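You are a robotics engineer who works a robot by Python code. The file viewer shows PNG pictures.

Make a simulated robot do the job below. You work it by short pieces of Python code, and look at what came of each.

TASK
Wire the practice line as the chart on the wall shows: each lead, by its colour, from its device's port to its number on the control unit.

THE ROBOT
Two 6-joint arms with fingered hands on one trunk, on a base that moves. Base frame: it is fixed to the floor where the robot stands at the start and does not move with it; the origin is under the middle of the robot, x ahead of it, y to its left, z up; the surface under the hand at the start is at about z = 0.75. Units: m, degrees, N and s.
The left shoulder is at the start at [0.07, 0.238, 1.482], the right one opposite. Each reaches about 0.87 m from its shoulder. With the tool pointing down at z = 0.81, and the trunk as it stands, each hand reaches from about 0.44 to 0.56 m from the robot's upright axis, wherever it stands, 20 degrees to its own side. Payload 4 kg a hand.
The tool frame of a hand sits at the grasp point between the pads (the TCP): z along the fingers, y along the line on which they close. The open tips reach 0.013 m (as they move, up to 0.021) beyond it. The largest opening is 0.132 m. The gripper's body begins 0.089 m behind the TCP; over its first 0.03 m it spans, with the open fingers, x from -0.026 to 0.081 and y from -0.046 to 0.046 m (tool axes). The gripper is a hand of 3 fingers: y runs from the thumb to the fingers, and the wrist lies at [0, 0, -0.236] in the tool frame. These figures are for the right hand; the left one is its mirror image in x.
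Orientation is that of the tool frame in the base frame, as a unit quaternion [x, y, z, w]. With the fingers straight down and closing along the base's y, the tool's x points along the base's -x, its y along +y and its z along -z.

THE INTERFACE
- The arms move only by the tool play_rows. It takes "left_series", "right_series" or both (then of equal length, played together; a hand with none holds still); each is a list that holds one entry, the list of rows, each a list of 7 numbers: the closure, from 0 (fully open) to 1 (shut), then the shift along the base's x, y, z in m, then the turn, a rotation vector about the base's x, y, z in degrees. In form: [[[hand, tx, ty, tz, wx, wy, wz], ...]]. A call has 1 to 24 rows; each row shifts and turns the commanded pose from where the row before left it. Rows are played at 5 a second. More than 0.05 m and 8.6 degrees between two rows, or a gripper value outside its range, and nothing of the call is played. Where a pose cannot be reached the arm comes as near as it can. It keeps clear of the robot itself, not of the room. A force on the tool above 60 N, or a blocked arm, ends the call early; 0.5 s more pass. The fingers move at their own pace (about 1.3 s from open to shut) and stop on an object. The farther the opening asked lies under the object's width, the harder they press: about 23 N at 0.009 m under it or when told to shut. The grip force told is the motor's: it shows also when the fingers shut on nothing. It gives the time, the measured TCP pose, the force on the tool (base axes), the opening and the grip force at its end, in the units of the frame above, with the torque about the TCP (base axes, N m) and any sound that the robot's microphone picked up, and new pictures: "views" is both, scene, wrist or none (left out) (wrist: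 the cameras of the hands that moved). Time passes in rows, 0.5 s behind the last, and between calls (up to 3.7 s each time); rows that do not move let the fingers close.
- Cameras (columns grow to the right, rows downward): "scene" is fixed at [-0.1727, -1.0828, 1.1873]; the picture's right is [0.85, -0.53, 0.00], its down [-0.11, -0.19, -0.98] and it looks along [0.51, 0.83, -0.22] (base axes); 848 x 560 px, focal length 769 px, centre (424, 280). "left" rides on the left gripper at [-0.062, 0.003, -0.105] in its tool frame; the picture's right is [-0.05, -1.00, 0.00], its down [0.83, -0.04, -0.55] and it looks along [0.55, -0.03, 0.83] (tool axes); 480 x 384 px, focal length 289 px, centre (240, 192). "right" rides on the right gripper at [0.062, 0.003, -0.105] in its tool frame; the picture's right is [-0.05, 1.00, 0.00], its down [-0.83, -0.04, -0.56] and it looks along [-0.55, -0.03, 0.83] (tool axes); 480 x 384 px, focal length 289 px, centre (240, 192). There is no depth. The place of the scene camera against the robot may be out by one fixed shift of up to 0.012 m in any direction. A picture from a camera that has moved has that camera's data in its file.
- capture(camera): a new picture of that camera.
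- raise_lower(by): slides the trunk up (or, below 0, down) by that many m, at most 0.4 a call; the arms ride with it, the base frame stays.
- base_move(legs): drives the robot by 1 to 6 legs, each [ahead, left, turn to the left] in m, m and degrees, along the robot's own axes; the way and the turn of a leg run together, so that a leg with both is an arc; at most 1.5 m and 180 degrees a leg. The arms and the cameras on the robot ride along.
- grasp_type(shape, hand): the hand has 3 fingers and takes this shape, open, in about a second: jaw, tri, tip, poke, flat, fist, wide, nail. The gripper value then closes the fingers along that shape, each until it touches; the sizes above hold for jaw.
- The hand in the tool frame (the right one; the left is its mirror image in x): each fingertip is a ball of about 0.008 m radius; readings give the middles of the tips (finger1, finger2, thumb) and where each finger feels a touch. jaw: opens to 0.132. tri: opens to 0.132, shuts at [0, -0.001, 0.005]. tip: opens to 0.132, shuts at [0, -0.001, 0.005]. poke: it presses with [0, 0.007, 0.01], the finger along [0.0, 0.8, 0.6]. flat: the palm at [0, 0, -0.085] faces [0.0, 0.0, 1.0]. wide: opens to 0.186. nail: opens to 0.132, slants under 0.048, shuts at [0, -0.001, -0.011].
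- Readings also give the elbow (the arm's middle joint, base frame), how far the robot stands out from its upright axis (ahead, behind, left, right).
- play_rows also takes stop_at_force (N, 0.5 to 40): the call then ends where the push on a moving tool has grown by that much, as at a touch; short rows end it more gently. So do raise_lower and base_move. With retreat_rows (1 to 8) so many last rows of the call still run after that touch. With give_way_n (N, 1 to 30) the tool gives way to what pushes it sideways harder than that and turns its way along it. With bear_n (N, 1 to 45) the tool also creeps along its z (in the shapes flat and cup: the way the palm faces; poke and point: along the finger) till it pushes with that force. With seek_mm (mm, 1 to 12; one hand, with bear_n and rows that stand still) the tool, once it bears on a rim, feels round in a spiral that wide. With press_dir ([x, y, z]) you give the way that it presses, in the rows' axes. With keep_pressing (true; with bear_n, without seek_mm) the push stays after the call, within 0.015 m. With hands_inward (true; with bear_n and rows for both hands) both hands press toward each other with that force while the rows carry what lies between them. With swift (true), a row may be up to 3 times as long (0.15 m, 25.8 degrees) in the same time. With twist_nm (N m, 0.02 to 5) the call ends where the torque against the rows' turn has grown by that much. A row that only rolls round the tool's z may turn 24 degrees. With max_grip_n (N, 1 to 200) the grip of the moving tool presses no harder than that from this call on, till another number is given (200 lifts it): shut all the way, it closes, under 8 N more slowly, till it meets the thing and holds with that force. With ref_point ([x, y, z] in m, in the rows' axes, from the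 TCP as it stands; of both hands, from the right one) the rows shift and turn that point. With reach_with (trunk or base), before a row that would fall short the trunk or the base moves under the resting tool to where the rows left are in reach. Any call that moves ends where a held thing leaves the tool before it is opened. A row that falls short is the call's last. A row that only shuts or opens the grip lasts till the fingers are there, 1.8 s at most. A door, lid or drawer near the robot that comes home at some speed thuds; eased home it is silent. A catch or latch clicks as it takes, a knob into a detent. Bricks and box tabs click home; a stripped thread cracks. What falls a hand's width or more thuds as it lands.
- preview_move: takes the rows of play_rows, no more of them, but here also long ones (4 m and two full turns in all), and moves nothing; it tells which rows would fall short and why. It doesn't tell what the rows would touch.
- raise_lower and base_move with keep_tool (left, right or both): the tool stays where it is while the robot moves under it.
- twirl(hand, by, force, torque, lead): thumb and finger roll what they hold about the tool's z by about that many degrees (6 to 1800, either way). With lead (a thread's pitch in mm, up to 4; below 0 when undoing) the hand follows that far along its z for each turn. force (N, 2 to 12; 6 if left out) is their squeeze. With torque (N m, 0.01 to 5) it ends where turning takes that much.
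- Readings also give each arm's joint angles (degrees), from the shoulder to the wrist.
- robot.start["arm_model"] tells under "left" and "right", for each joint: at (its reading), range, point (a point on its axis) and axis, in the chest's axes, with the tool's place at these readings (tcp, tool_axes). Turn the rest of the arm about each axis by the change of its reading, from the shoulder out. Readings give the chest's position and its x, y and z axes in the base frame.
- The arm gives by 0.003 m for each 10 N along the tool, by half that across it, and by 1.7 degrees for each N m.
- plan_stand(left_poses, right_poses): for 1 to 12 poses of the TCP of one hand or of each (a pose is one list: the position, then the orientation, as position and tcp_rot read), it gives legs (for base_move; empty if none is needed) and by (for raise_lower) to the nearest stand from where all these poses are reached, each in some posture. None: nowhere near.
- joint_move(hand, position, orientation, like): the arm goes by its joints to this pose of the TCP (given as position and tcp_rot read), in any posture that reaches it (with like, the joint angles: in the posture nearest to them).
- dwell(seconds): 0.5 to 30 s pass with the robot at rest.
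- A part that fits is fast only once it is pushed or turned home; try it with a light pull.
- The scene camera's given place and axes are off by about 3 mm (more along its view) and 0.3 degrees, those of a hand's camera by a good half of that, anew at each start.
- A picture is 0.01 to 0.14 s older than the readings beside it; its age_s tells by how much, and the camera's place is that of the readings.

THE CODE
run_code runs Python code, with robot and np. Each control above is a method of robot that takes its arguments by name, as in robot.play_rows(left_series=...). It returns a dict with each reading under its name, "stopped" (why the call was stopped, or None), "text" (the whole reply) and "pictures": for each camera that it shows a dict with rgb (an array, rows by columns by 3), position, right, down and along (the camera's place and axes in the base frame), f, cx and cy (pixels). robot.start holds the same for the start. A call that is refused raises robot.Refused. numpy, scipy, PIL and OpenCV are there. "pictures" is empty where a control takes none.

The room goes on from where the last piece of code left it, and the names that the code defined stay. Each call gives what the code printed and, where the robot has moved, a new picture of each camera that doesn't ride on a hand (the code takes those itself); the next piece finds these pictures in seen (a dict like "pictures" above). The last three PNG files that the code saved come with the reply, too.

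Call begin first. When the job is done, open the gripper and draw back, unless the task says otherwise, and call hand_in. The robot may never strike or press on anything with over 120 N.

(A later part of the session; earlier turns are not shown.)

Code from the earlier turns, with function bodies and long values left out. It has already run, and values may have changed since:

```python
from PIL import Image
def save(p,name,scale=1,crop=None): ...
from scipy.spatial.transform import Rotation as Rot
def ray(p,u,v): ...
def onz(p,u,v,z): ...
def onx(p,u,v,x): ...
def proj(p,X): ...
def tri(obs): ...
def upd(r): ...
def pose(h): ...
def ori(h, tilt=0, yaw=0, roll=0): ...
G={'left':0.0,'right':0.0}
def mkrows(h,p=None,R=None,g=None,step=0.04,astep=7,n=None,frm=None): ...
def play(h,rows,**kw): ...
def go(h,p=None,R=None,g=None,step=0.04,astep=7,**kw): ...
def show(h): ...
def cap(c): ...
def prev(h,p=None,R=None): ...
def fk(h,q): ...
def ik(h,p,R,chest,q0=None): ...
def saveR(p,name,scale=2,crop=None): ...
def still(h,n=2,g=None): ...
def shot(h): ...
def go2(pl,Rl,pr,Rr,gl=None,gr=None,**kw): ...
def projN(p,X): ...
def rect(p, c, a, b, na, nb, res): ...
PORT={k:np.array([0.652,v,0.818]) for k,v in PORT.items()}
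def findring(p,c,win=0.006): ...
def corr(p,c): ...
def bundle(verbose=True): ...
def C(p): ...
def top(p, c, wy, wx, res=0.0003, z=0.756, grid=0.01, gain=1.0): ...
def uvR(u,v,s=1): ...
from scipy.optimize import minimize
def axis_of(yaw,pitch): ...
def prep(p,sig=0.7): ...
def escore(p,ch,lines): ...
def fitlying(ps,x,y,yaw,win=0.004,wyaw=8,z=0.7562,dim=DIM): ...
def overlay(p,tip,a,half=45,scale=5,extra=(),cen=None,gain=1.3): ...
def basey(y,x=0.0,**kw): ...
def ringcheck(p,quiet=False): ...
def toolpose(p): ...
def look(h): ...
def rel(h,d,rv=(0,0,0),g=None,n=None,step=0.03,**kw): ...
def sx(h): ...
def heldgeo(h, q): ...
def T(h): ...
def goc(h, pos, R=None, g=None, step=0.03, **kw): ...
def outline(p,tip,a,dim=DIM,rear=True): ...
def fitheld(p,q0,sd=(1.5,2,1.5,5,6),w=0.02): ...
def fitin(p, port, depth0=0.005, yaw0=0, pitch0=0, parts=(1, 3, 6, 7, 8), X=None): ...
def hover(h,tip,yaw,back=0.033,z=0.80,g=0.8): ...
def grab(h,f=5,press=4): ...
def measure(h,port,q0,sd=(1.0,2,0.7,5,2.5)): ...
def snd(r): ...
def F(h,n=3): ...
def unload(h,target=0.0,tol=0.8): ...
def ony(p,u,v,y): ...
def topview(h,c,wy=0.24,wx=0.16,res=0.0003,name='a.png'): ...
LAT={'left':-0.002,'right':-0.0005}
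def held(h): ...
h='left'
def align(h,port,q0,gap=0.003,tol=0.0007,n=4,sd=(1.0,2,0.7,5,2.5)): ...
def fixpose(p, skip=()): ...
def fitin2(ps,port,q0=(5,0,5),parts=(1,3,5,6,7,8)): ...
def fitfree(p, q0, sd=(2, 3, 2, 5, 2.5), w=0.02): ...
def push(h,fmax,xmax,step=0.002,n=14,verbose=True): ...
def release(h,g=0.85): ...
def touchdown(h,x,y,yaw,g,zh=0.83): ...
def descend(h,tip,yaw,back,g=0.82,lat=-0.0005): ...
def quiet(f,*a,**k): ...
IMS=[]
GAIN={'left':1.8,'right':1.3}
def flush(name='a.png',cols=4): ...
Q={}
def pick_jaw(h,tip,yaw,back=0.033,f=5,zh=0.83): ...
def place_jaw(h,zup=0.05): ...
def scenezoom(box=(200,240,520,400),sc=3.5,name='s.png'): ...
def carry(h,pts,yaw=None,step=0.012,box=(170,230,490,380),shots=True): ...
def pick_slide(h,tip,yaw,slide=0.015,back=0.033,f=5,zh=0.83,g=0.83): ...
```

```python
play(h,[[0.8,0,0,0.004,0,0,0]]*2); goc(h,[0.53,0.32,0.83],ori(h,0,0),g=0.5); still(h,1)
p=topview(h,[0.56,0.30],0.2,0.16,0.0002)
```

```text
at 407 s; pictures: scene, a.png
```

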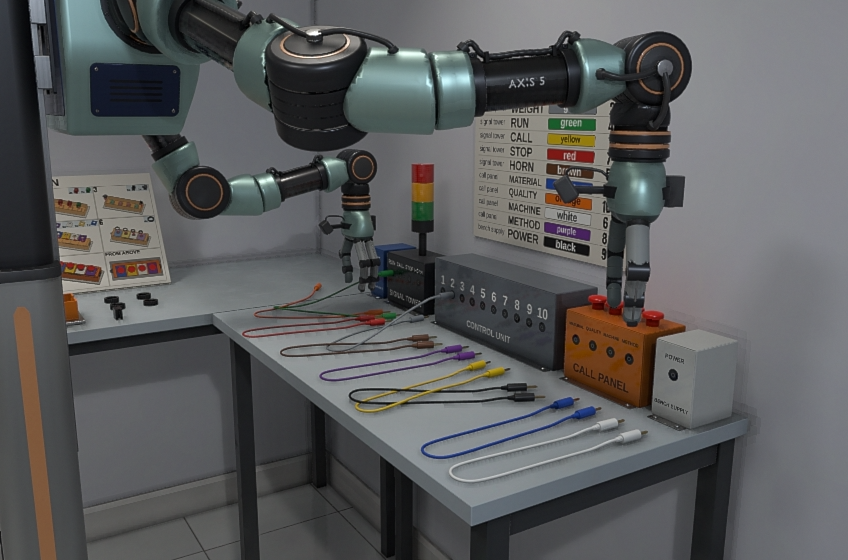

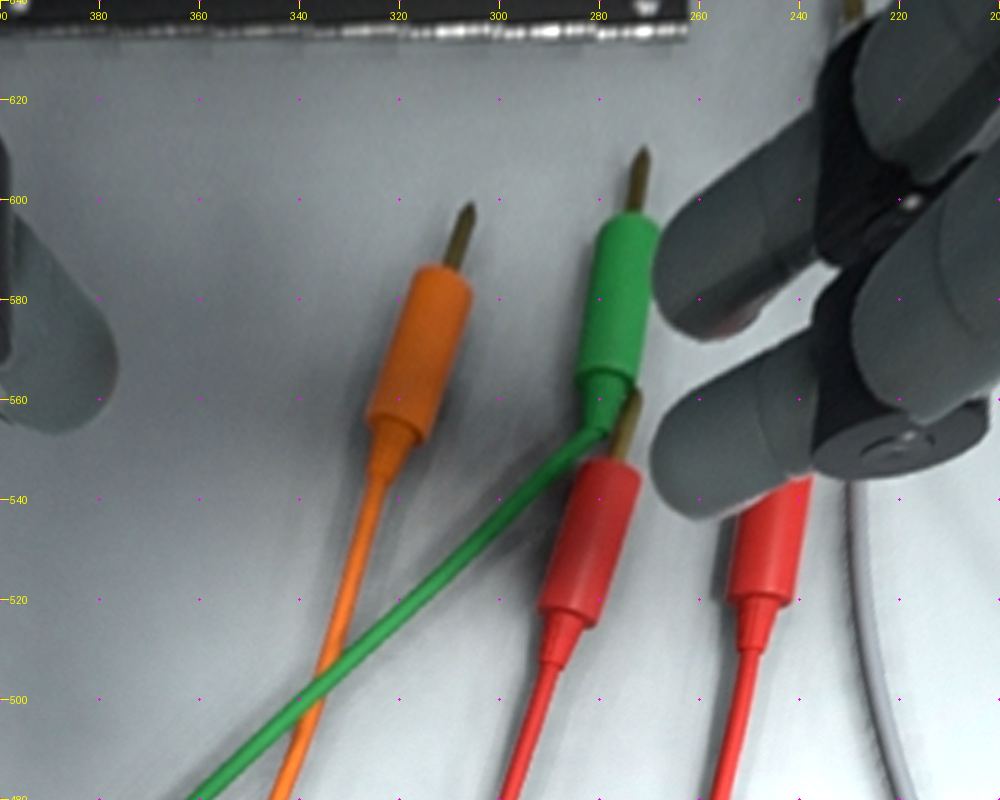

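```python
pick_jaw(h,[0.599,0.3055,0.756],-18)
flush()
if held(h): carry(h,[(0.565,0.33,0.83,-10),(0.565,0.36,0.87,-5),(0.575,0.46,0.87,0),(0.575,0.55,0.85,0)]); print(T(h))
```

```text
hover fit [0.6001 0.3049 0.7562] -18.5 5.82
fit [0.6    0.3045 0.7562] -18.4 5.5 corr [-1.6  1.9]
held True [32.8 -0.9  8.5  2.1  0.6] 5.33 t=417.3 p=[0.5666 0.3137 0.7741] F=[0.03, 0.09, -0.12] w=0.0064 gf=5.0 tips=[[12.4, 5.8], [13.6, 5.1], [-12.4, 5.1]] touch=[[-10.5, 5.7, 7.3], [12.0, 7.3, 7.5], [-0.3, -4.3, 7.6]]
t=425.1 p=[0.5739 0.5514 0.8503] F=[-0.9, 0.0, 0.4] w=0.0059 gf=5.5 tips=[[12.4, 5.8], [13.6, 5.1], [-12.4, 5.1]] touch=[[-10.5, 5.6, 6.9], [12.2, 6.5, 6.4], [-0.2, -5.7, 7.3]]
at 425 s; pictures: scene, a.png, s.png
```

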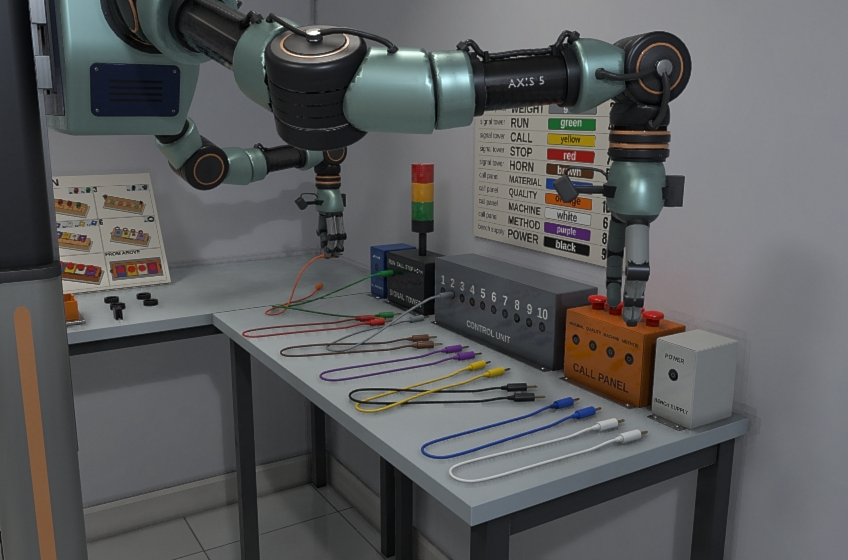

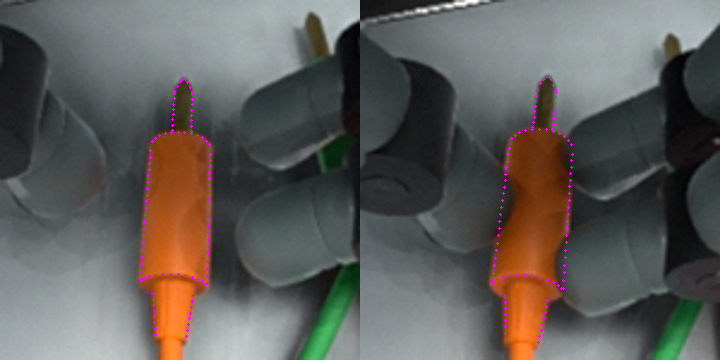

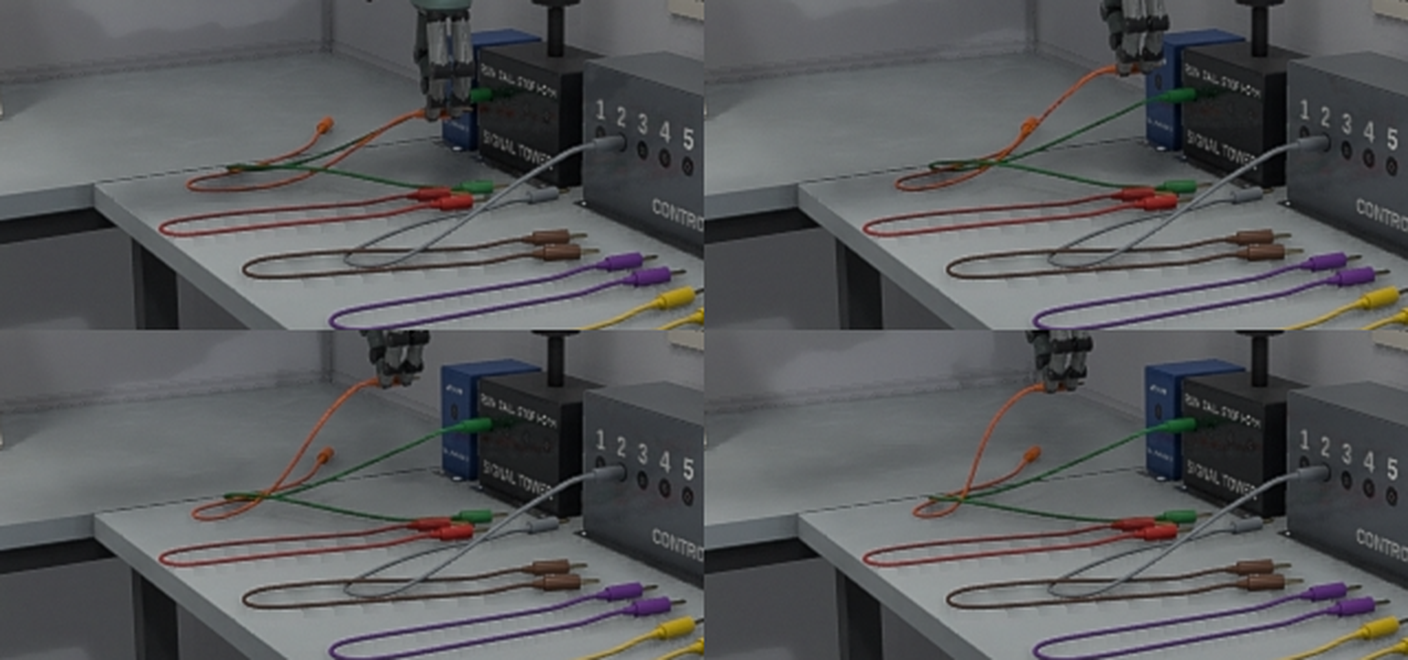

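```python
carry(h,[(0.60,0.57,0.875,5),(0.61,0.58,0.91,5)],box=(230,240,410,340)); print(T(h))
im=Image.open('s.png'); im.resize((int(im.width*1.8),int(im.height*1.8)),Image.LANCZOS).save('s.png')
```

```text
t=427.8 p=[0.6102 0.5809 0.9099] F=[-0.6, -0.2, -0.5] w=0.0059 gf=4.5 tips=[[12.4, 5.8], [13.6, 5.1], [-12.4, 5.1]] touch=[[-11.4, 5.7, 7.7], [12.1, 6.9, 6.3], [0.2, -4.2, 7.6]]
at 428 s; pictures: scene, s.png
```

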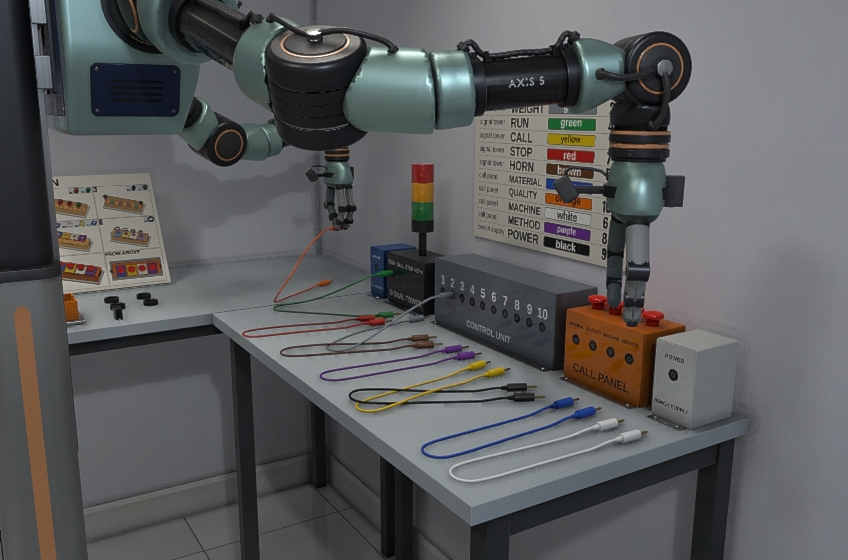

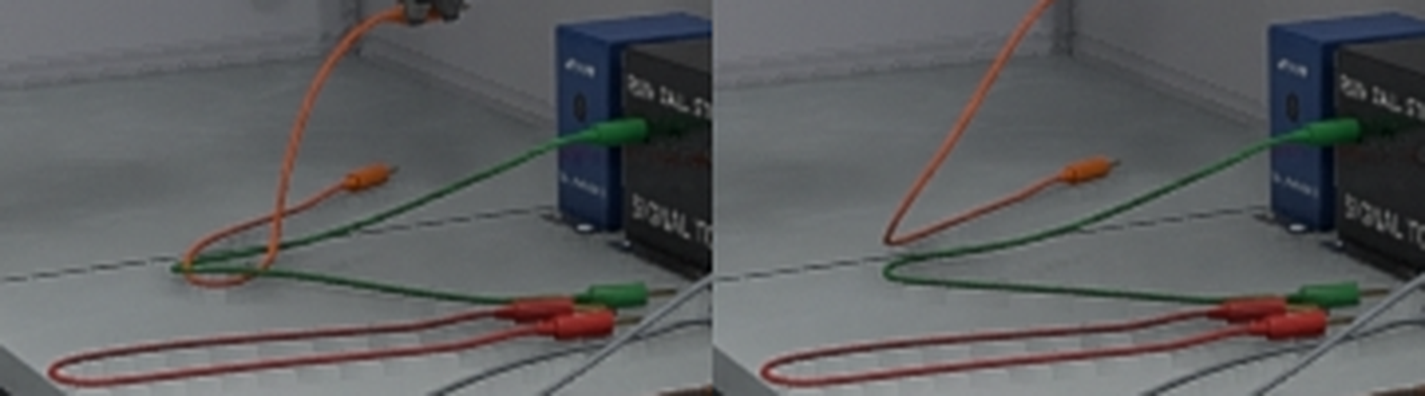

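```python
carry(h,[(0.60,0.565,0.85,0),(0.59,0.56,0.785,0)],shots=False); place_jaw(h)
goc(h,[0.53,0.56,0.87],ori(h,0,0),g=0.4); still(h,1)
p=look(h); a1=top(p,[0.56,0.58],0.2,0.16,0.0004,gain=1.5,grid=0.02)
goc(h,[0.53,0.45,0.875]); basey(0.0)
goc(h,[0.56,0.235,0.85],ori(h,0,0),g=0.4); still(h,1)
p=look(h); a2=top(p,[0.58,0.24],0.2,0.16,0.0004,gain=1.5,grid=0.02); save(np.hstack([a1,a2]),'a.png',1.3)
```

```text
base [-0.0056, -0.0035, 0.0] None
at 445 s; pictures: scene, a.png
```

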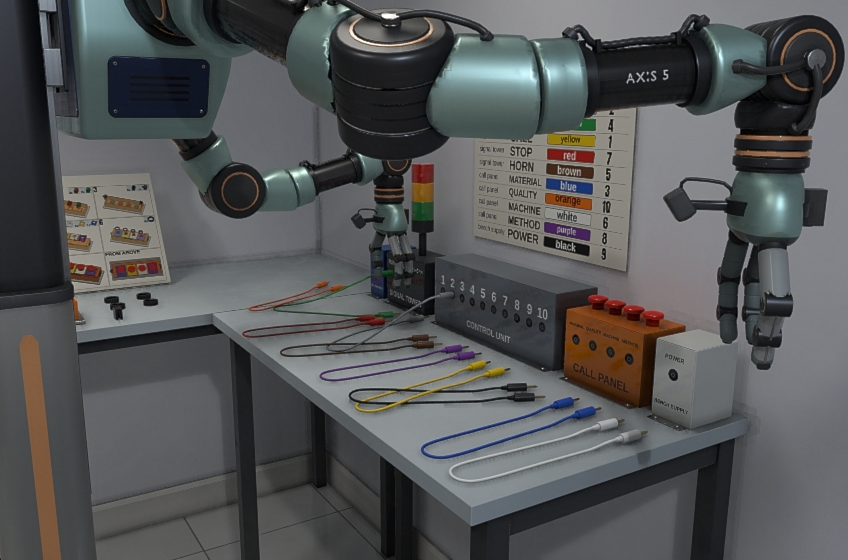

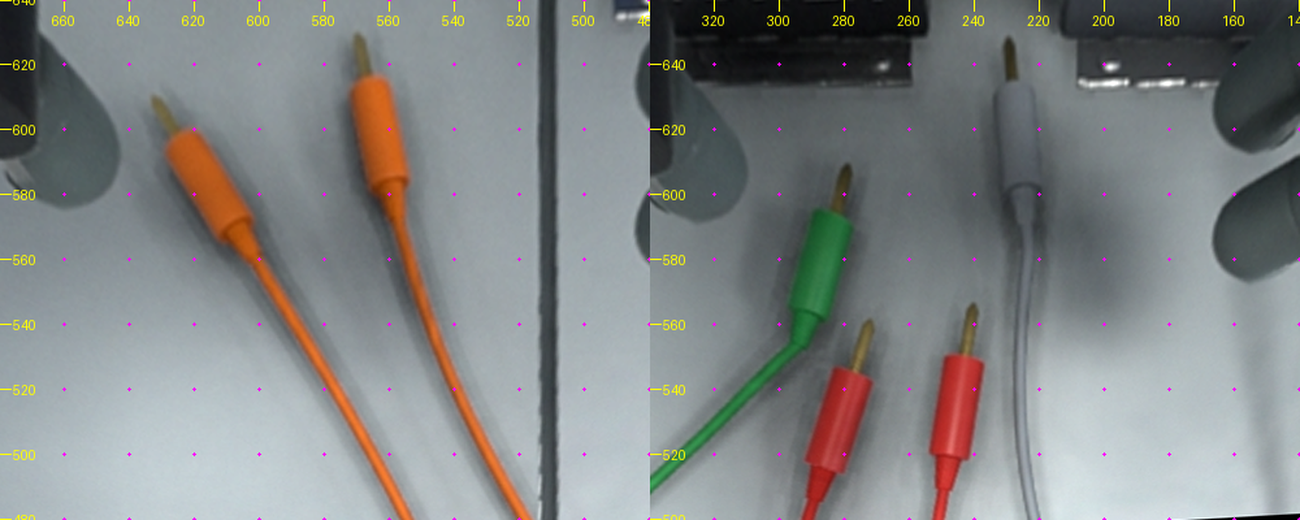

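```python
def tcp_for(h,R,q,tip):
    t,a=heldgeo(h,q); return np.array(tip)-R.apply(t)
def R_for(h,q,roll,pitchcomp=0.0):
    R=ori(h,0,0,roll); q2=np.array(q,float); q2[4]*=pitchcomp
    a=R.apply(heldgeo(h,q2)[1]); ax=np.cross(a,[1,0,0]); 
    return Rot.from_rotvec(ax)*R
def start_pin(h,port,roll=0,zq=8.5):
    p=look(h); q0,t,a,s=fitheld(p,[Q[h][0],Q[h][1],zq,Q[h][3],0.5],sd=(1.5,2,0.5,5,2)); q0[2]=zq; q0[4]=0.5
    R=R_for(h,q0,roll); P=tcp_for(h,R,q0,PORT[port]-[0.009,0,0])
    goc(h,[P[0],P[1],max(P[2]+0.03,min(p['tcp'][2],0.87))],R,step=0.012)
    r=goc(h,P,R,step=0.008,stop_at_force=2.5)
    if r['stopped'] or not held(h): raise RuntimeError('approach '+T(h))
    p,q,t,a,X=align(h,port,q0,n=5); IMS.append(overlay(p,t,a,60,3,gain=GAIN[h],extra=[X])); Q[h]=q
    d=X-t; gap=d[0]; d[0]=0; rel(h,d,n=1); x0=p['tcp'][0]; went=0
    for i in range(9):
        st=0.003 if i==0 else 0.0017
        r=play(h,[[G[h],st,0,0,0,0,0]]+[[G[h],0,0,0,0,0,0]]*3); f=np.array(r[h+'_mean force']); went+=st
        p=look(h); dep=(p['tcp'][0]-x0-gap)*1000
        print('  start',f,'depth',round(dep,1),'cmd',round((went-gap)*1000,1))
        if f[0]<-1.7 or dep>9: break
    q2,t,a,s=fitheld(p,q); IMS.append(overlay(p,t,a,60,3,gain=GAIN[h])); print('  in hand',np.round(q2,1),held(h))
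    return dep,f
def regrip(h,port,back,depth,droop,roll=0,zt=0.0042,g=0.84,f=16,tilt=0):
    play(h,[[g,0,0,0,0,0,0]]*2)
    R=Rot.from_euler('y',-tilt,degrees=True)*ori(h,0,0,roll)
    a=axis_of(0,droop); tip=PORT[port]+a*depth; c=tip-a*0.033
    P=c-R.apply([sx(h)*(back-0.033),LAT[h],zt])
    p=look(h); d=P-p['tcp']; dl=p['R'].apply([0,1,0]); d-=dl*(d@dl)       # sideways place is set by the picture below
    rel(h,d,(R*p['R'].inv()).as_rotvec(degrees=True),step=0.004); still(h,1)
    for i in range(3):
        p=look(h); q,t,a,s=fitfree(p,[back*1000,LAT[h]*1000,zt*1000-1,0,droop-tilt],sd=(2,3,1.2,5,2))
        dz=(P-p['tcp'])@R.apply([0,0,1]); e=np.array([sx(h)*(q[0]/1000-back)*0.7,q[1]/1000-LAT[h],dz])
        print('  regrip',np.round(q,1),round(s,2),'tcp',p['tcp'],'e',np.round(e*1000,1))
        if abs(e[0])<0.0012 and abs(e[1])<0.0009 and abs(e[2])<0.0011 or i==2: break
        rel(h,p['R'].apply(e),n=1); still(h,1)
    IMS.append(overlay(p,t,a,60,3,gain=GAIN[h]))
    if s<SMIN: raise RuntimeError('plug not seen')
    play(h,[[1,0,0,0,0,0,0]]*3,max_grip_n=f); print('  ',T(h)); Q[h]=q
    if not held(h): raise RuntimeError('not held')
    return q
SMIN=2.6
def push(h,fmax,xmax,step=0.002,n=14,lim=0.002):
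    heard=[]; f=F(h,2); tot=np.zeros(2)
    for i in range(n):
        c=np.clip(f[1:]*0.0005,-0.0008,0.0008); c=np.clip(tot+c,-lim,lim)-tot; tot+=c
        r=play(h,[[G[h],step,float(c[0]),float(c[1]),0,0,0]]+[[G[h],0,0,0,0,0,0]]*3); heard+=snd(r)
        f=np.array(r[h+'_mean force']); x=r[h+'_position'][0]
        print('   push',f,round(x,4),r[h+'_gripper_force'],snd(r) or '')
        if r['stopped'] or f[0]<-fmax or x>xmax or any('snap' in s for s in heard): break
    return any('snap' in s for s in heard),f,x
def stage2(h,port,roll=0,g=0.84,zt=0.0042):
    q=regrip(h,port,0.0345,0.006,3.5,roll,g=g,tilt=3,zt=zt)
    p=look(h); rv=(R_for(h,[0,0,0,np.clip(q[3],-3,3),0],roll)*p['R'].inv()).as_rotvec(degrees=True)
    rel(h,[0,0,0],rv,n=2,ref_point=list(map(float,PORT[port]-p['tcp'])))
    sn,f,x=push(h,6.5,0.6285); unload(h,0,1.0)
    p=look(h); print('  stage2 end',p['tcp']); return sn,p['tcp'][0]
def stage3(h,port,roll=0,g=0.85,depth=0.012,zt=0.0038):
    regrip(h,port,0.0405,depth,1,roll,g=g,f=20,zt=zt)
    sn,f,x=push(h,20,0.631,lim=0.0015)
    if sn:
        rel(h,[0.003,0,0],n=2); f=F(h,2); p=look(h); print('  SNAP, seated',f,p['tcp'])
    return sn
def finish(h,port,roll=0,g=0.85):
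    unload(h,0,1.2); play(h,[[g,0,0,0,0,0,0]]*2)
    up=ori(h,0,0,roll).apply([0,0,-1]); rel(h,up*0.022+[-0.003,0,0],n=4); rel(h,[-0.025,0,0.025],n=2); still(h,1)
    p=look(h); qq,t,a,s=fitin2([p],port,(18,0,0)); print('  final depth/yaw/pitch',np.round(qq,1),round(s,2)); IMS.append(overlay(p,t,a,45,4,gain=GAIN[h]))
pick_jaw(h,[0.648,0.229,0.756],5)
if held(h) and carry(h,[(0.595,0.235,0.80,5),(0.585,0.245,0.875,5),(0.585,0.33,0.875,5)],shots=False):
    basey(0.12); print(T(h))
    scenezoom()
flush()
```

```text
hover fit [0.6473 0.2296 0.7562] 6.3 3.51
fit [0.6483 0.2301 0.7562] 5.9 3.52 corr [-0.1  3.6]
held True [32.6 -2.   8.5  0.   1.1] 3.61 t=456.2 p=[0.6149 0.2242 0.7731] F=[-0.11, 0.68, 0.07] w=0.0091 gf=5.3 tips=[[11.5, 5.3], [12.8, 4.8], [-13.2, 4.1]] touch=[[-12.6, 5.8, 7.2], [12.1, 5.2, 7.8], [0.2, -6.7, 6.9]]
base [0.0006, 0.1205, -0.3] None
t=464.0 p=[0.592  0.4542 0.8767] F=[0.5, 0.3, -0.2] w=0.0079 gf=5.2 tips=[[11.0, 5.1], [10.7, 5.4], [-13.2, 4.1]] touch=[[-11.9, 5.1, 6.7], [11.3, 5.1, 6.0], [0.3, -5.9, 7.7]]
at 464 s; pictures: scene, s.png, a.png
```

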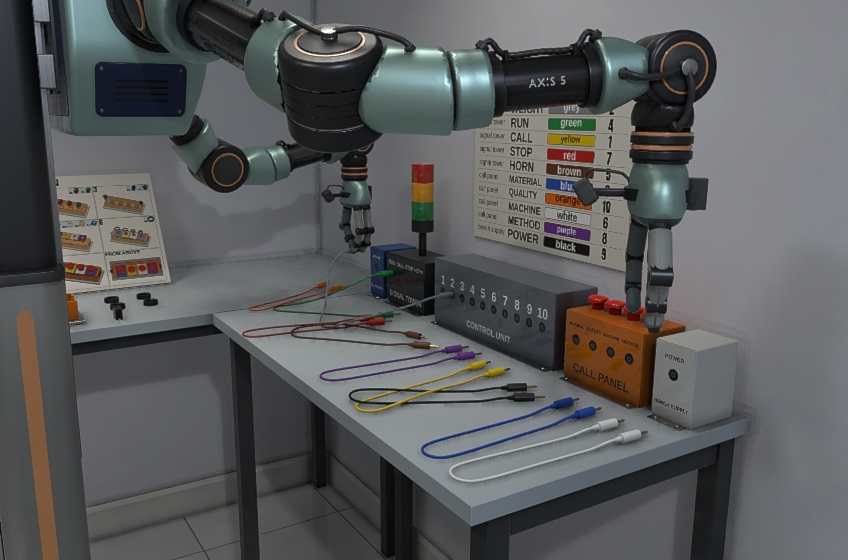

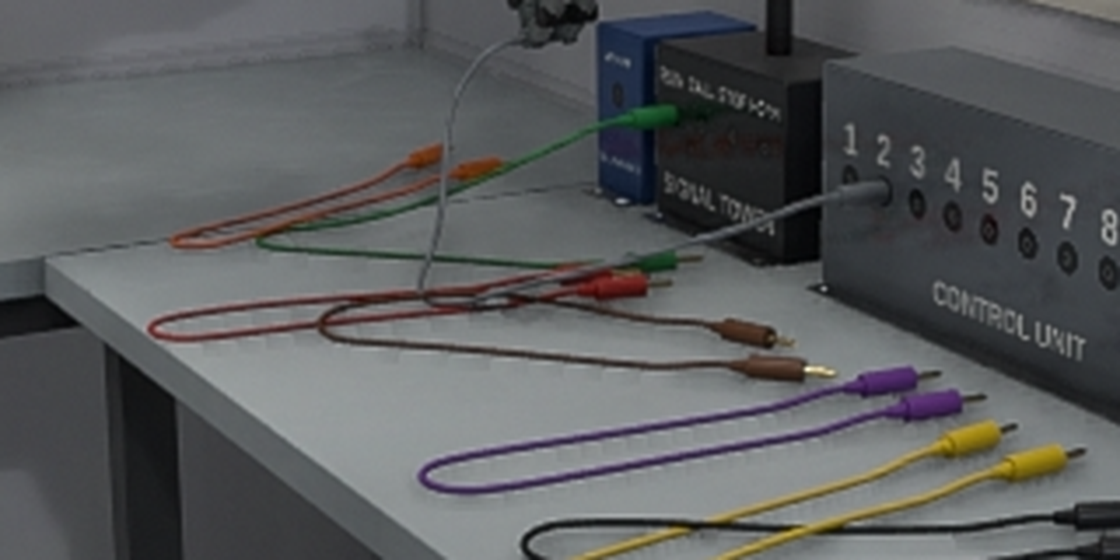

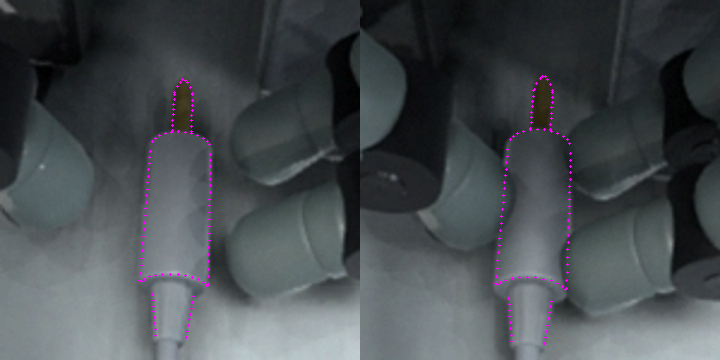

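```python
dep,f=start_pin(h,'WEIGHT'); flush(); scenezoom()
```

```text
align [32.6 -2.4  8.4 -1.6  1.4] d [ 9.6 -0.9  1. ] ax [-0.1  1.5] 3.61 0.96
  align [32.2 -2.3  8.5 -1.6  4.6] d [ 3.7  1.1 -0.7] ax [0.  4.7] 3.61 0.96
  align [32.1 -2.3  8.3 -1.6  4.3] d [ 3.4  0.4 -1.6] ax [0.  4.4] 3.59 0.85
  align [32.  -2.2  8.3 -1.9  4.2] d [ 2.5 -0.5  0.5] ax [0.3 4.3] 3.69 0.91
  align [32.2 -2.3  8.6 -1.7  4.8] d [ 3.6  0.5 -0.6] ax [0.  4.8] 3.72 0.93
  start [ 0.1  -0.52 -0.11] depth -0.4 cmd -0.6
  start [-0.1  -0.21 -0.12] depth 1.2 cmd 1.1
  start [ 0.12 -0.08 -0.11] depth 2.8 cmd 2.8
  start [-1.5  -0.26  0.11] depth 5.3 cmd 4.5
  start [-2.24 -0.28  0.53] depth 6.1 cmd 6.2
  in hand [30.2 -1.6  9.6 -1.8  5.5] True
at 483 s; pictures: scene, a.png, s.png
```

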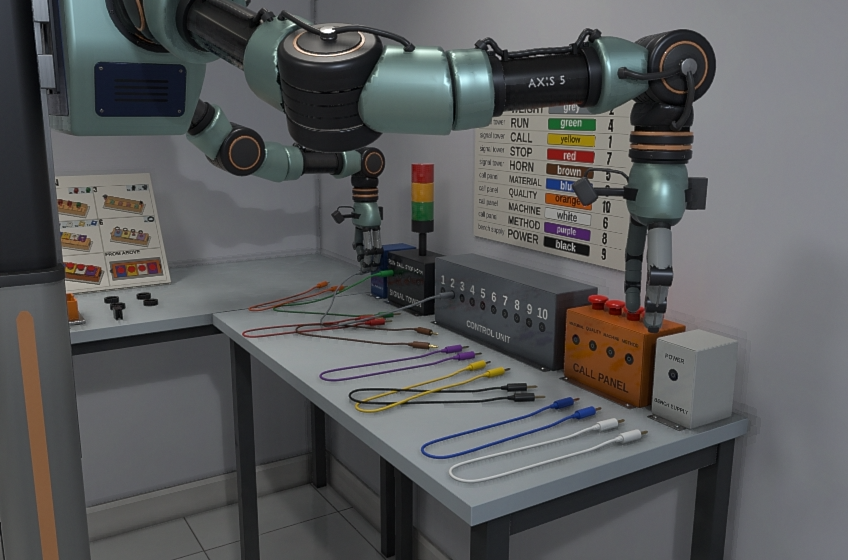

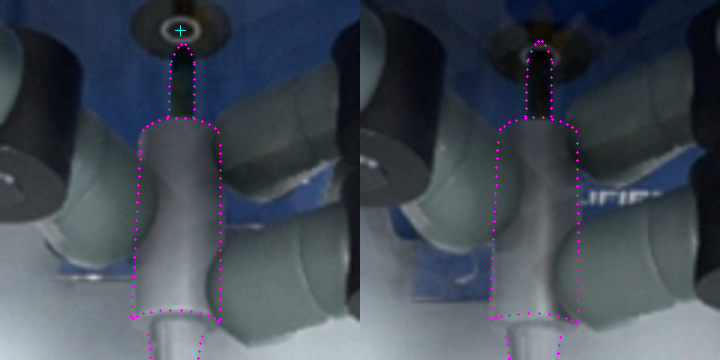

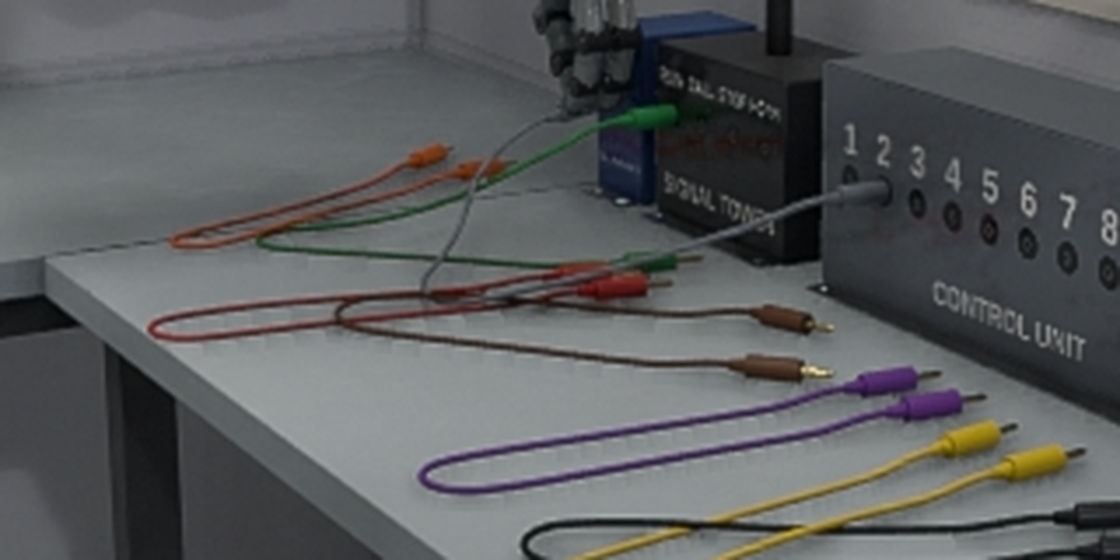

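```python
p=look(h); rel(h,[0.0005,0,0],[0,4,0],n=2,ref_point=list(map(float,PORT['WEIGHT']-p['tcp']))); print(F(h),T(h))
p=look(h); q2,t,a,s=fitheld(p,Q[h]); IMS.append(overlay(p,t,a,60,3,gain=GAIN[h])); print(q2,t)
try:
    sn,x=stage2(h,'WEIGHT')
    if not sn: sn=stage3(h,'WEIGHT')
    if sn: finish(h,'WEIGHT')
finally: flush()
```

```text
STOPPED stopped in row 1 (left hand): the held thing left the tool; the commanded pose is now the measured one
[-0.04 -0.01 -0.36] t=485.0 p=[0.6254 0.4614 0.8274] F=[-0.04, -0.01, -0.36] w=0.0001 gf=4.9 tips=[[4.3, 5.1], [6.0, 4.0], [-6.1, 2.7]] touch=None
[33.5924 -3.7509  7.1408  2.2953  6.426 ] [0.6598 0.4632 0.8217]
  regrip [37.  -5.2  3.3  5.2 -0.9] 2.84 tcp [0.6205 0.4611 0.8215] e [ 1.7 -3.2 -0.9]
  regrip [36.1 -5.4  2.9  5.5 -0.7] 2.79 tcp [0.6212 0.4633 0.8225] e [ 1.1 -3.4  0. ]
  regrip [34.6  1.8  3.6  7.  -0.5] 2.79 tcp [0.6244 0.4681 0.8221] e [ 0.1  3.8 -0.5]
   t=490.7 p=[0.623  0.4673 0.8234] F=[-0.03, 0.04, 0.12] w=0.0 gf=15.9 tips=[[1.2, 4.3], [2.2, 3.7], [-3.7, 2.2]] touch=None
Traceback (most recent call last):
  File "code63", line 5, in <module>
    sn,x=stage2(h,'WEIGHT')
         ~~~~~~^^^^^^^^^^^^
  File "code61", line 53, in stage2
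    q=regrip(h,port,0.0345,0.006,3.5,roll,g=g,tilt=3,zt=zt)
  File "code61", line 40, in regrip
    if not held(h): raise RuntimeError('not held')
                    ^^^^^^^^^^^^^^^^^^^^^^^^^^^^^^
RuntimeError: not held
at 491 s; pictures: scene, a.png
```

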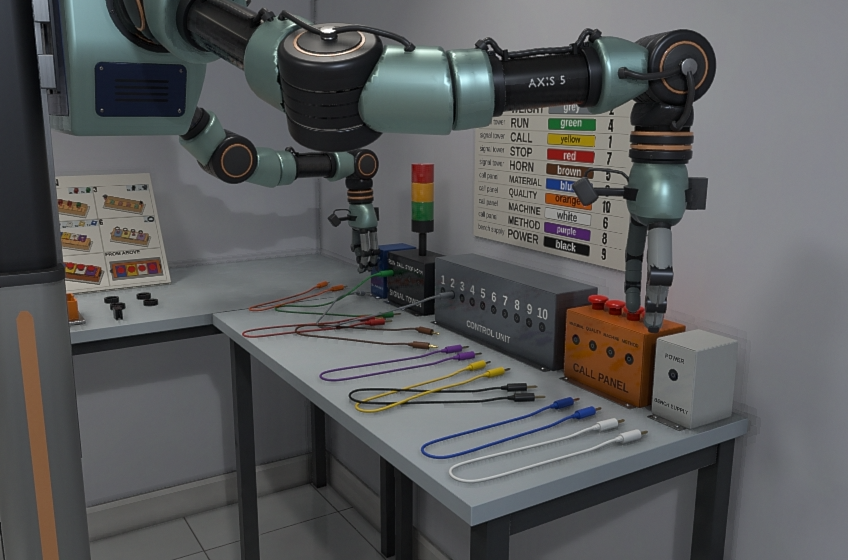

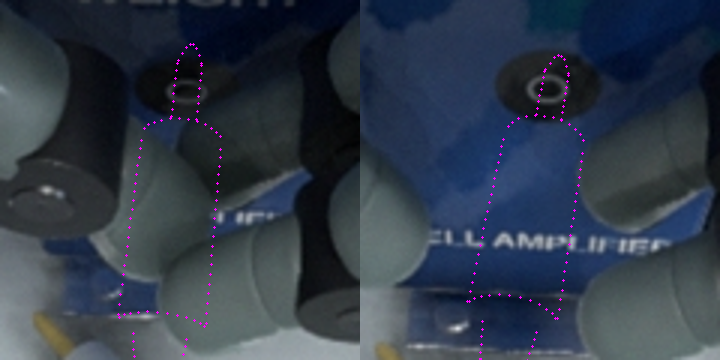

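```python
play(h,[[0.6,-0.01,0,0.005,0,0,0]]*3); goc(h,[0.53,0.49,0.86],ori(h,-10,0),g=0.2); still(h,1)
p=topview(h,[0.54,0.50],0.28,0.22,0.0003)
```

```text
at 493 s; pictures: scene, a.png
```

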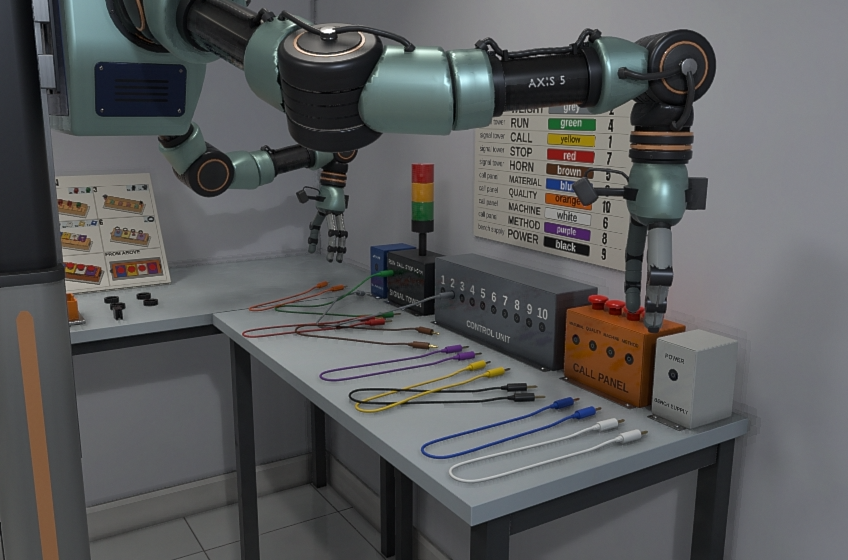

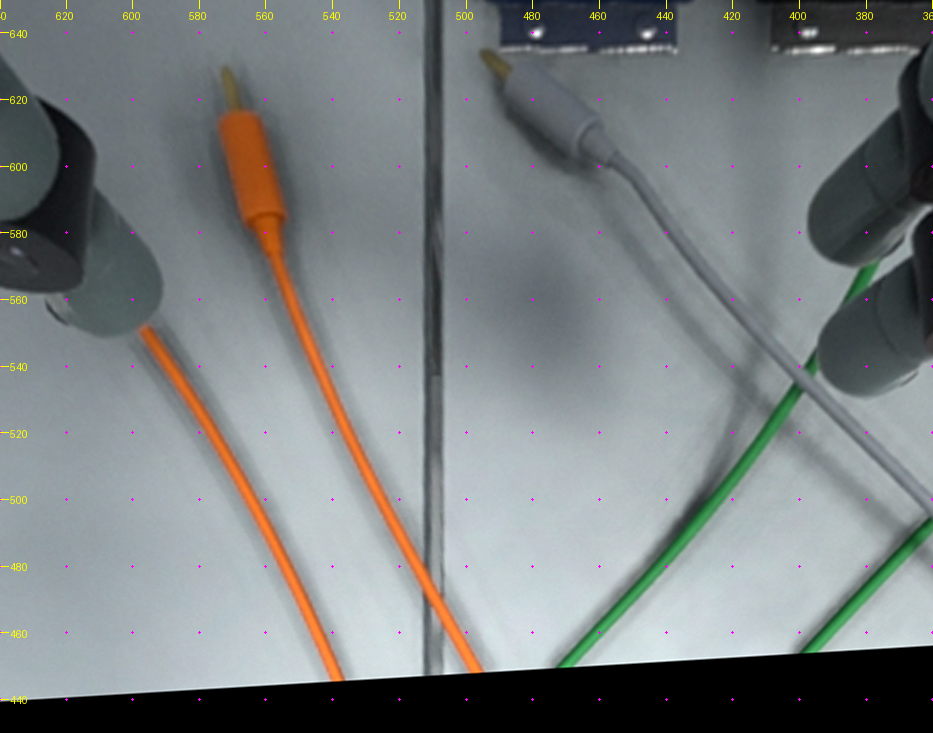

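```python
touchdown(h,0.609,0.468,12,0.70); print(T(h)); p1=look(h)
play(h,[[1,0,0,0,0,0,0]]*3,max_grip_n=4); print(T(h)); p2=look(h)
rel(h,[0,0,0.001],n=1); rel(h,[-0.025,0.008,0],n=6); print(T(h)); p3=look(h)
play(h,[[0.8,0,0,0,0,0,0]]*2); rel(h,[0,0.0,0.045],n=4); still(h,1)
save(np.hstack([np.clip(p['rgb'][::-1,::-1][90:300,140:340]*1.8,0,255).astype(np.uint8) for p in (p1,p2,p3)]),'l.png',2)
p=topview(h,[0.58,0.49],0.16,0.12,0.00025)
```

```text
STOPPED stopped in row 7 (left hand): the force on the tool changed by as much as was asked; the commanded pose now lies on the row's line, as far along as the tool got
t=500.6 p=[0.6094 0.4691 0.7649] F=[0.5, 0.1, 0.8] w=0.0386 gf=0.0 tips=[[26.8, 4.8], [28.0, 5.5], [-28.9, 4.1]] touch=None
t=502.5 p=[0.6091 0.4694 0.7649] F=[-0.12, -0.18, 0.91] w=0.0079 gf=3.0 tips=[[12.7, 5.0], [8.5, 4.6], [-14.5, 4.1]] touch=[[-8.3, 6.4, 2.7], [9.4, 2.6, 4.2], [3.2, -10.1, 6.2]]
t=504.5 p=[0.5839 0.4768 0.7663] F=[-0.5, 0.3, -0.6] w=0.0089 gf=4.1 tips=[[11.2, 5.8], [9.9, 5.3], [-14.5, 4.1]] touch=[[-8.2, 6.2, 2.8], [9.0, 2.3, 5.1], [3.0, -7.7, 3.1]]
at 508 s; pictures: scene, l.png, a.png
```

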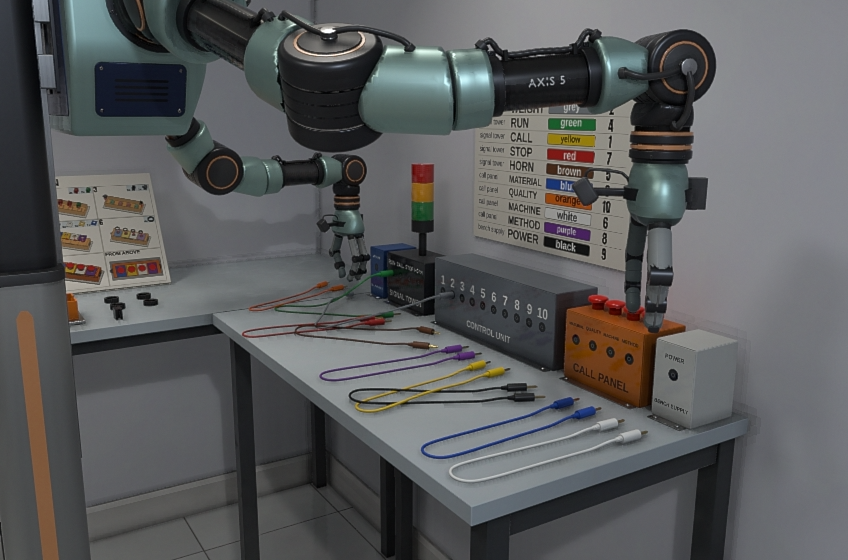

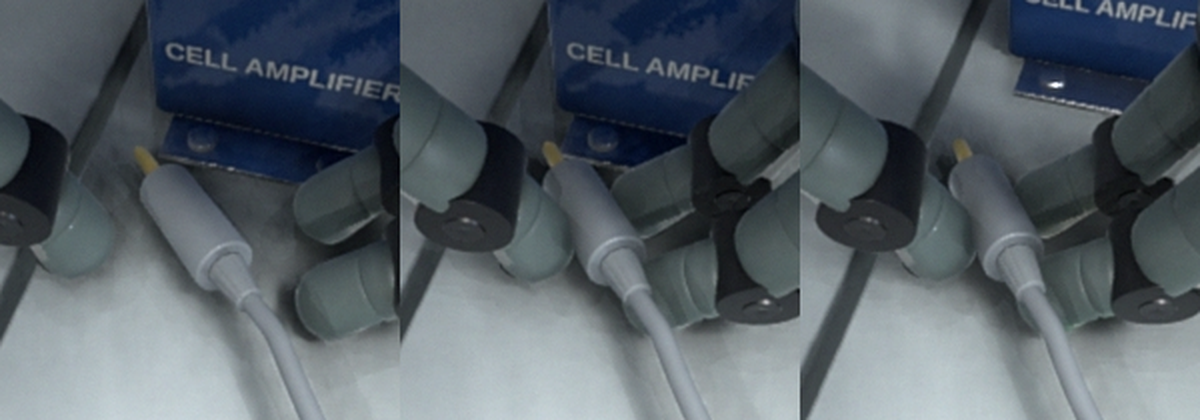

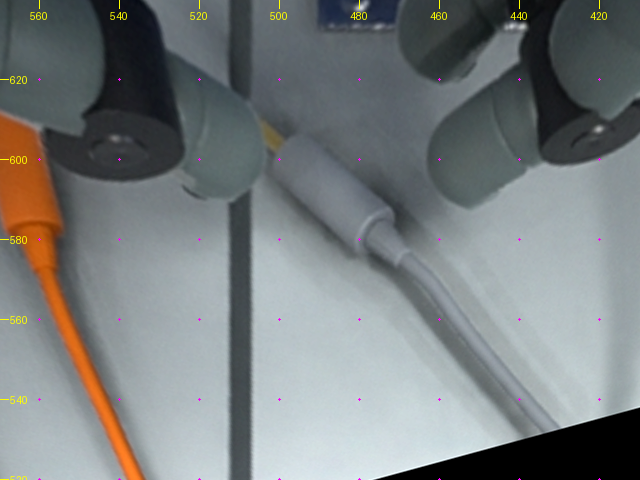

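```python
def fit3d(ps,tip,yaw,pitch,ztip=None,wz=0.05):
    pcs=[C(p) for p in ps]; chs=[prep(p) for p in pcs]; ch2=[prep(p,1.3) for p in pcs]
    def geo(q):
        a=axis_of(q[3],q[4]); return q[:3]/1000+a*0.033,a
    def zrest(pitch):   # height of the body's middle when the plug rests on the table
        s,c=np.sin(np.radians(-pitch)),np.cos(np.radians(pitch)); return 750+max(6.2*c+15*abs(s),0.6+33*s)
    def f(q,cs):
        t,a=geo(q); return -np.mean([escore(pc,c,outline(pc,t,a)) for pc,c in zip(pcs,cs)])+wz*(q[2]-zrest(q[4]))**2
    cand=[]
    for pt in (pitch-10,pitch-5,pitch,pitch+5,pitch+10):
        for dw in (-8,-4,0,4,8):
            c0=np.array(tip)*1000-axis_of(yaw+dw,pt)*33
            for dx in (-4,-2,0,2,4):
                for dy in (-4,-2,0,2,4):
                    q=np.array([c0[0]+dx,c0[1]+dy,zrest(pt),yaw+dw,pt]); cand.append((f(q,ch2),q))
    cand.sort(key=lambda t:t[0]); best=None
    for _,q in cand[:4]:
        s=minimize(f,q,args=(chs,),method='Nelder-Mead',options=dict(initial_simplex=np.vstack([q,q+np.diag([1,1,1,2,2])]),xatol=0.03,fatol=1e-3,maxfev=1200))
        if best is None or s.fun<best.fun: best=s
    return (best.x,*geo(best.x),-best.fun)
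goc(h,[0.575,0.47,0.81],ori(h,0,45),g=0.6); still(h,1); pa=look(h)
goc(h,[0.585,0.47,0.80],ori(h,15,-10),g=0.3); still(h,1); pb=look(h)
for ps in ([pa],[pb],[pa,pb]):
    q,t,a,s=fit3d(ps,[0.608,0.506,0.752],48,-12); print(q,t,s)
IMS+=[overlay(p,t,a,60,3,gain=1.6) for p in (pa,pb)]; flush()
```

```text
[590.3115 484.805  758.2903  46.0913  -8.078 ] [0.613  0.5083 0.7537] 3.263457881909853
[591.2356 485.7336 758.7181  45.9714  -9.1053] [0.6139 0.5092 0.7535] 3.542417439409313
[590.8573 485.4255 758.8787  45.7821  -9.9975] [0.6135 0.5087 0.7531] 3.3441292051716682
at 512 s; pictures: scene, a.png
```

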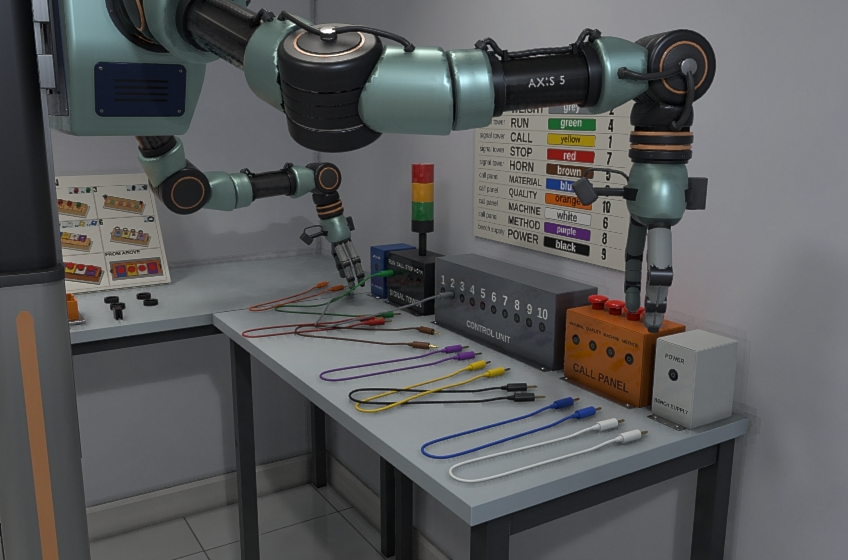

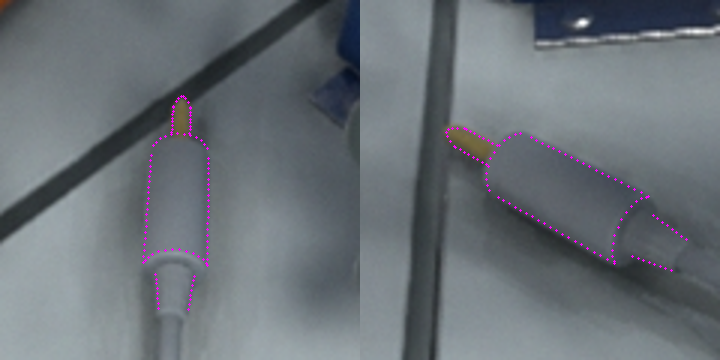

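```python
touchdown(h,0.5895,0.4835,39,0.81); print(T(h))
play(h,[[1,0,0,0,0,0,0]]*3,max_grip_n=14); print(T(h))
rel(h,[0,0,0.012],n=3); still(h,2); print(T(h))
p=look(h); q,t,a,s=fitheld(p,[33,-2,5,0,-9],sd=(2,2,1,5,4)); Q[h]=q; print(q,s); IMS.append(overlay(p,t,a,60,3,gain=1.8)); flush()
```

```text
STOPPED stopped in row 8 (left hand): the force on the tool changed by as much as was asked; the commanded pose now lies on the row's line, as far along as the tool got
t=520.3 p=[0.5878 0.4832 0.7645] F=[0.4, -0.3, -0.6] w=0.0248 gf=0.1 tips=[[21.3, 5.0], [21.0, 6.0], [-20.8, 4.0]] touch=None
t=522.0 p=[0.5878 0.4831 0.7645] F=[-0.21, -0.09, 0.07] w=0.0083 gf=14.5 tips=[[12.0, 5.1], [11.5, 4.5], [-12.6, 3.6]] touch=[[-11.7, 6.9, 3.8], [11.0, 5.5, 5.1], [0.5, -6.0, 4.4]]
t=523.4 p=[0.5872 0.4844 0.7761] F=[0.1, -0.27, -0.19] w=0.0083 gf=13.6 tips=[[12.0, 5.1], [11.5, 4.5], [-12.6, 3.6]] touch=[[-12.0, 6.8, 4.5], [11.2, 5.8, 4.9], [0.5, -5.6, 3.9]]
[ 35.3507  -1.4762   4.6824  -2.8589 -11.6882] 3.8750959842249753
at 523 s; pictures: scene, a.png
```

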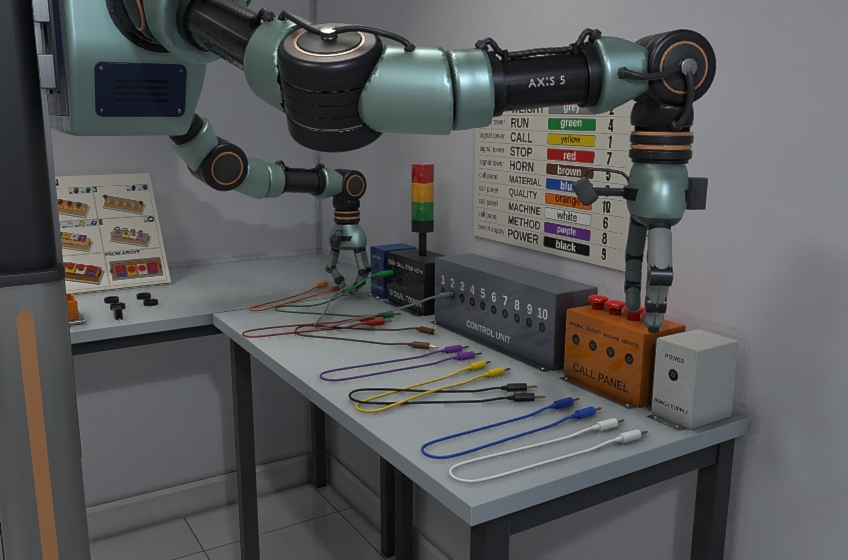

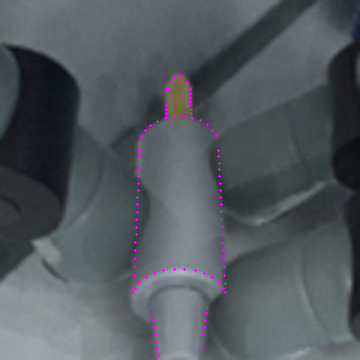

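```python
def insert_firm(h,port,q0,roll=0,sd=(1.0,2,0.6,5,1.5),above=0.03):
    q0=np.array(q0,float); p=look(h)
    R=R_for(h,q0,roll,1.0); P=tcp_for(h,R,q0,PORT[port]-[0.009,0,0])
    goc(h,[P[0],P[1],P[2]+above],R,step=0.012)
    r=goc(h,P,R,step=0.008,stop_at_force=3)
    if r['stopped'] or not held(h): raise RuntimeError('approach '+T(h))
    p,q,t,a,X=align(h,port,q0,n=4,sd=sd,tol=0.0008); Q[h]=q
    if abs(a[1])>0.025:
        rel(h,[0,0,0],[0,0,-np.degrees(a[1])],n=1,ref_point=list(map(float,t-p['tcp']))); p,q,t,a,X=align(h,port,q,n=3,sd=sd,tol=0.0008)
    IMS.append(overlay(p,t,a,60,3,gain=GAIN[h],extra=[X]))
    d=X-t; gap=d[0]; x0=p['tcp'][0]; d[0]=gap+0.001; rel(h,d,n=2)
    sn,f,x=push(h,6.5,0.6285); p=look(h); dep=p['tcp'][0]-x0-gap; print('  depth',round(dep*1000,1))
    q2,t,a,s=fitheld(p,q); IMS.append(overlay(p,t,a,60,3,gain=GAIN[h]))
    return sn,dep
carry(h,[(0.585,0.475,0.83,20)],shots=False)
sn,dep=insert_firm(h,'WEIGHT',[35.2,-1.5,4.4,-2.8,-9.5]); flush(); print(T(h))
```

```text
align [ 35.3  -1.3   4.6  -3.7 -11.8] d [9.1 0.2 2.3] ax [ 0.8 -2.3] 3.63 0.95
  align [ 35.2  -1.5   4.6  -3.  -11.8] d [2.6 0.1 0.4] ax [ 0.1 -2.2] 3.61 0.91
   push [-0.19  0.39 -0.26] 0.6162 13.9 
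   push [ 0.28  0.27 -0.66] 0.6183 14.3 
   push [-1.38 -0.24 -0.72] 0.6199 14.0 
   push [-3.32  0.46  0.18] 0.6214 14.0 
   push [-3.1  -0.12  0.03] 0.6232 13.9 
   push [-2.68 -0.21  0.04] 0.6255 14.3 
   push [-4.57 -0.17  0.72] 0.6277 13.7 
   push [-6.21 -0.73  0.23] 0.6275 14.2 
   push [-7.65 -0.13 -0.68] 0.6277 14.2 
  depth 14.8
t=539.2 p=[0.6277 0.4624 0.8258] F=[-7.65, -0.13, -0.68] w=0.0083 gf=14.2 tips=[[12.0, 5.1], [11.5, 4.5], [-12.6, 3.6]] touch=[[-12.0, 6.8, 3.6], [11.7, 6.4, 5.4], [0.5, -5.6, 4.2]]
at 539 s; pictures: scene, a.png
```

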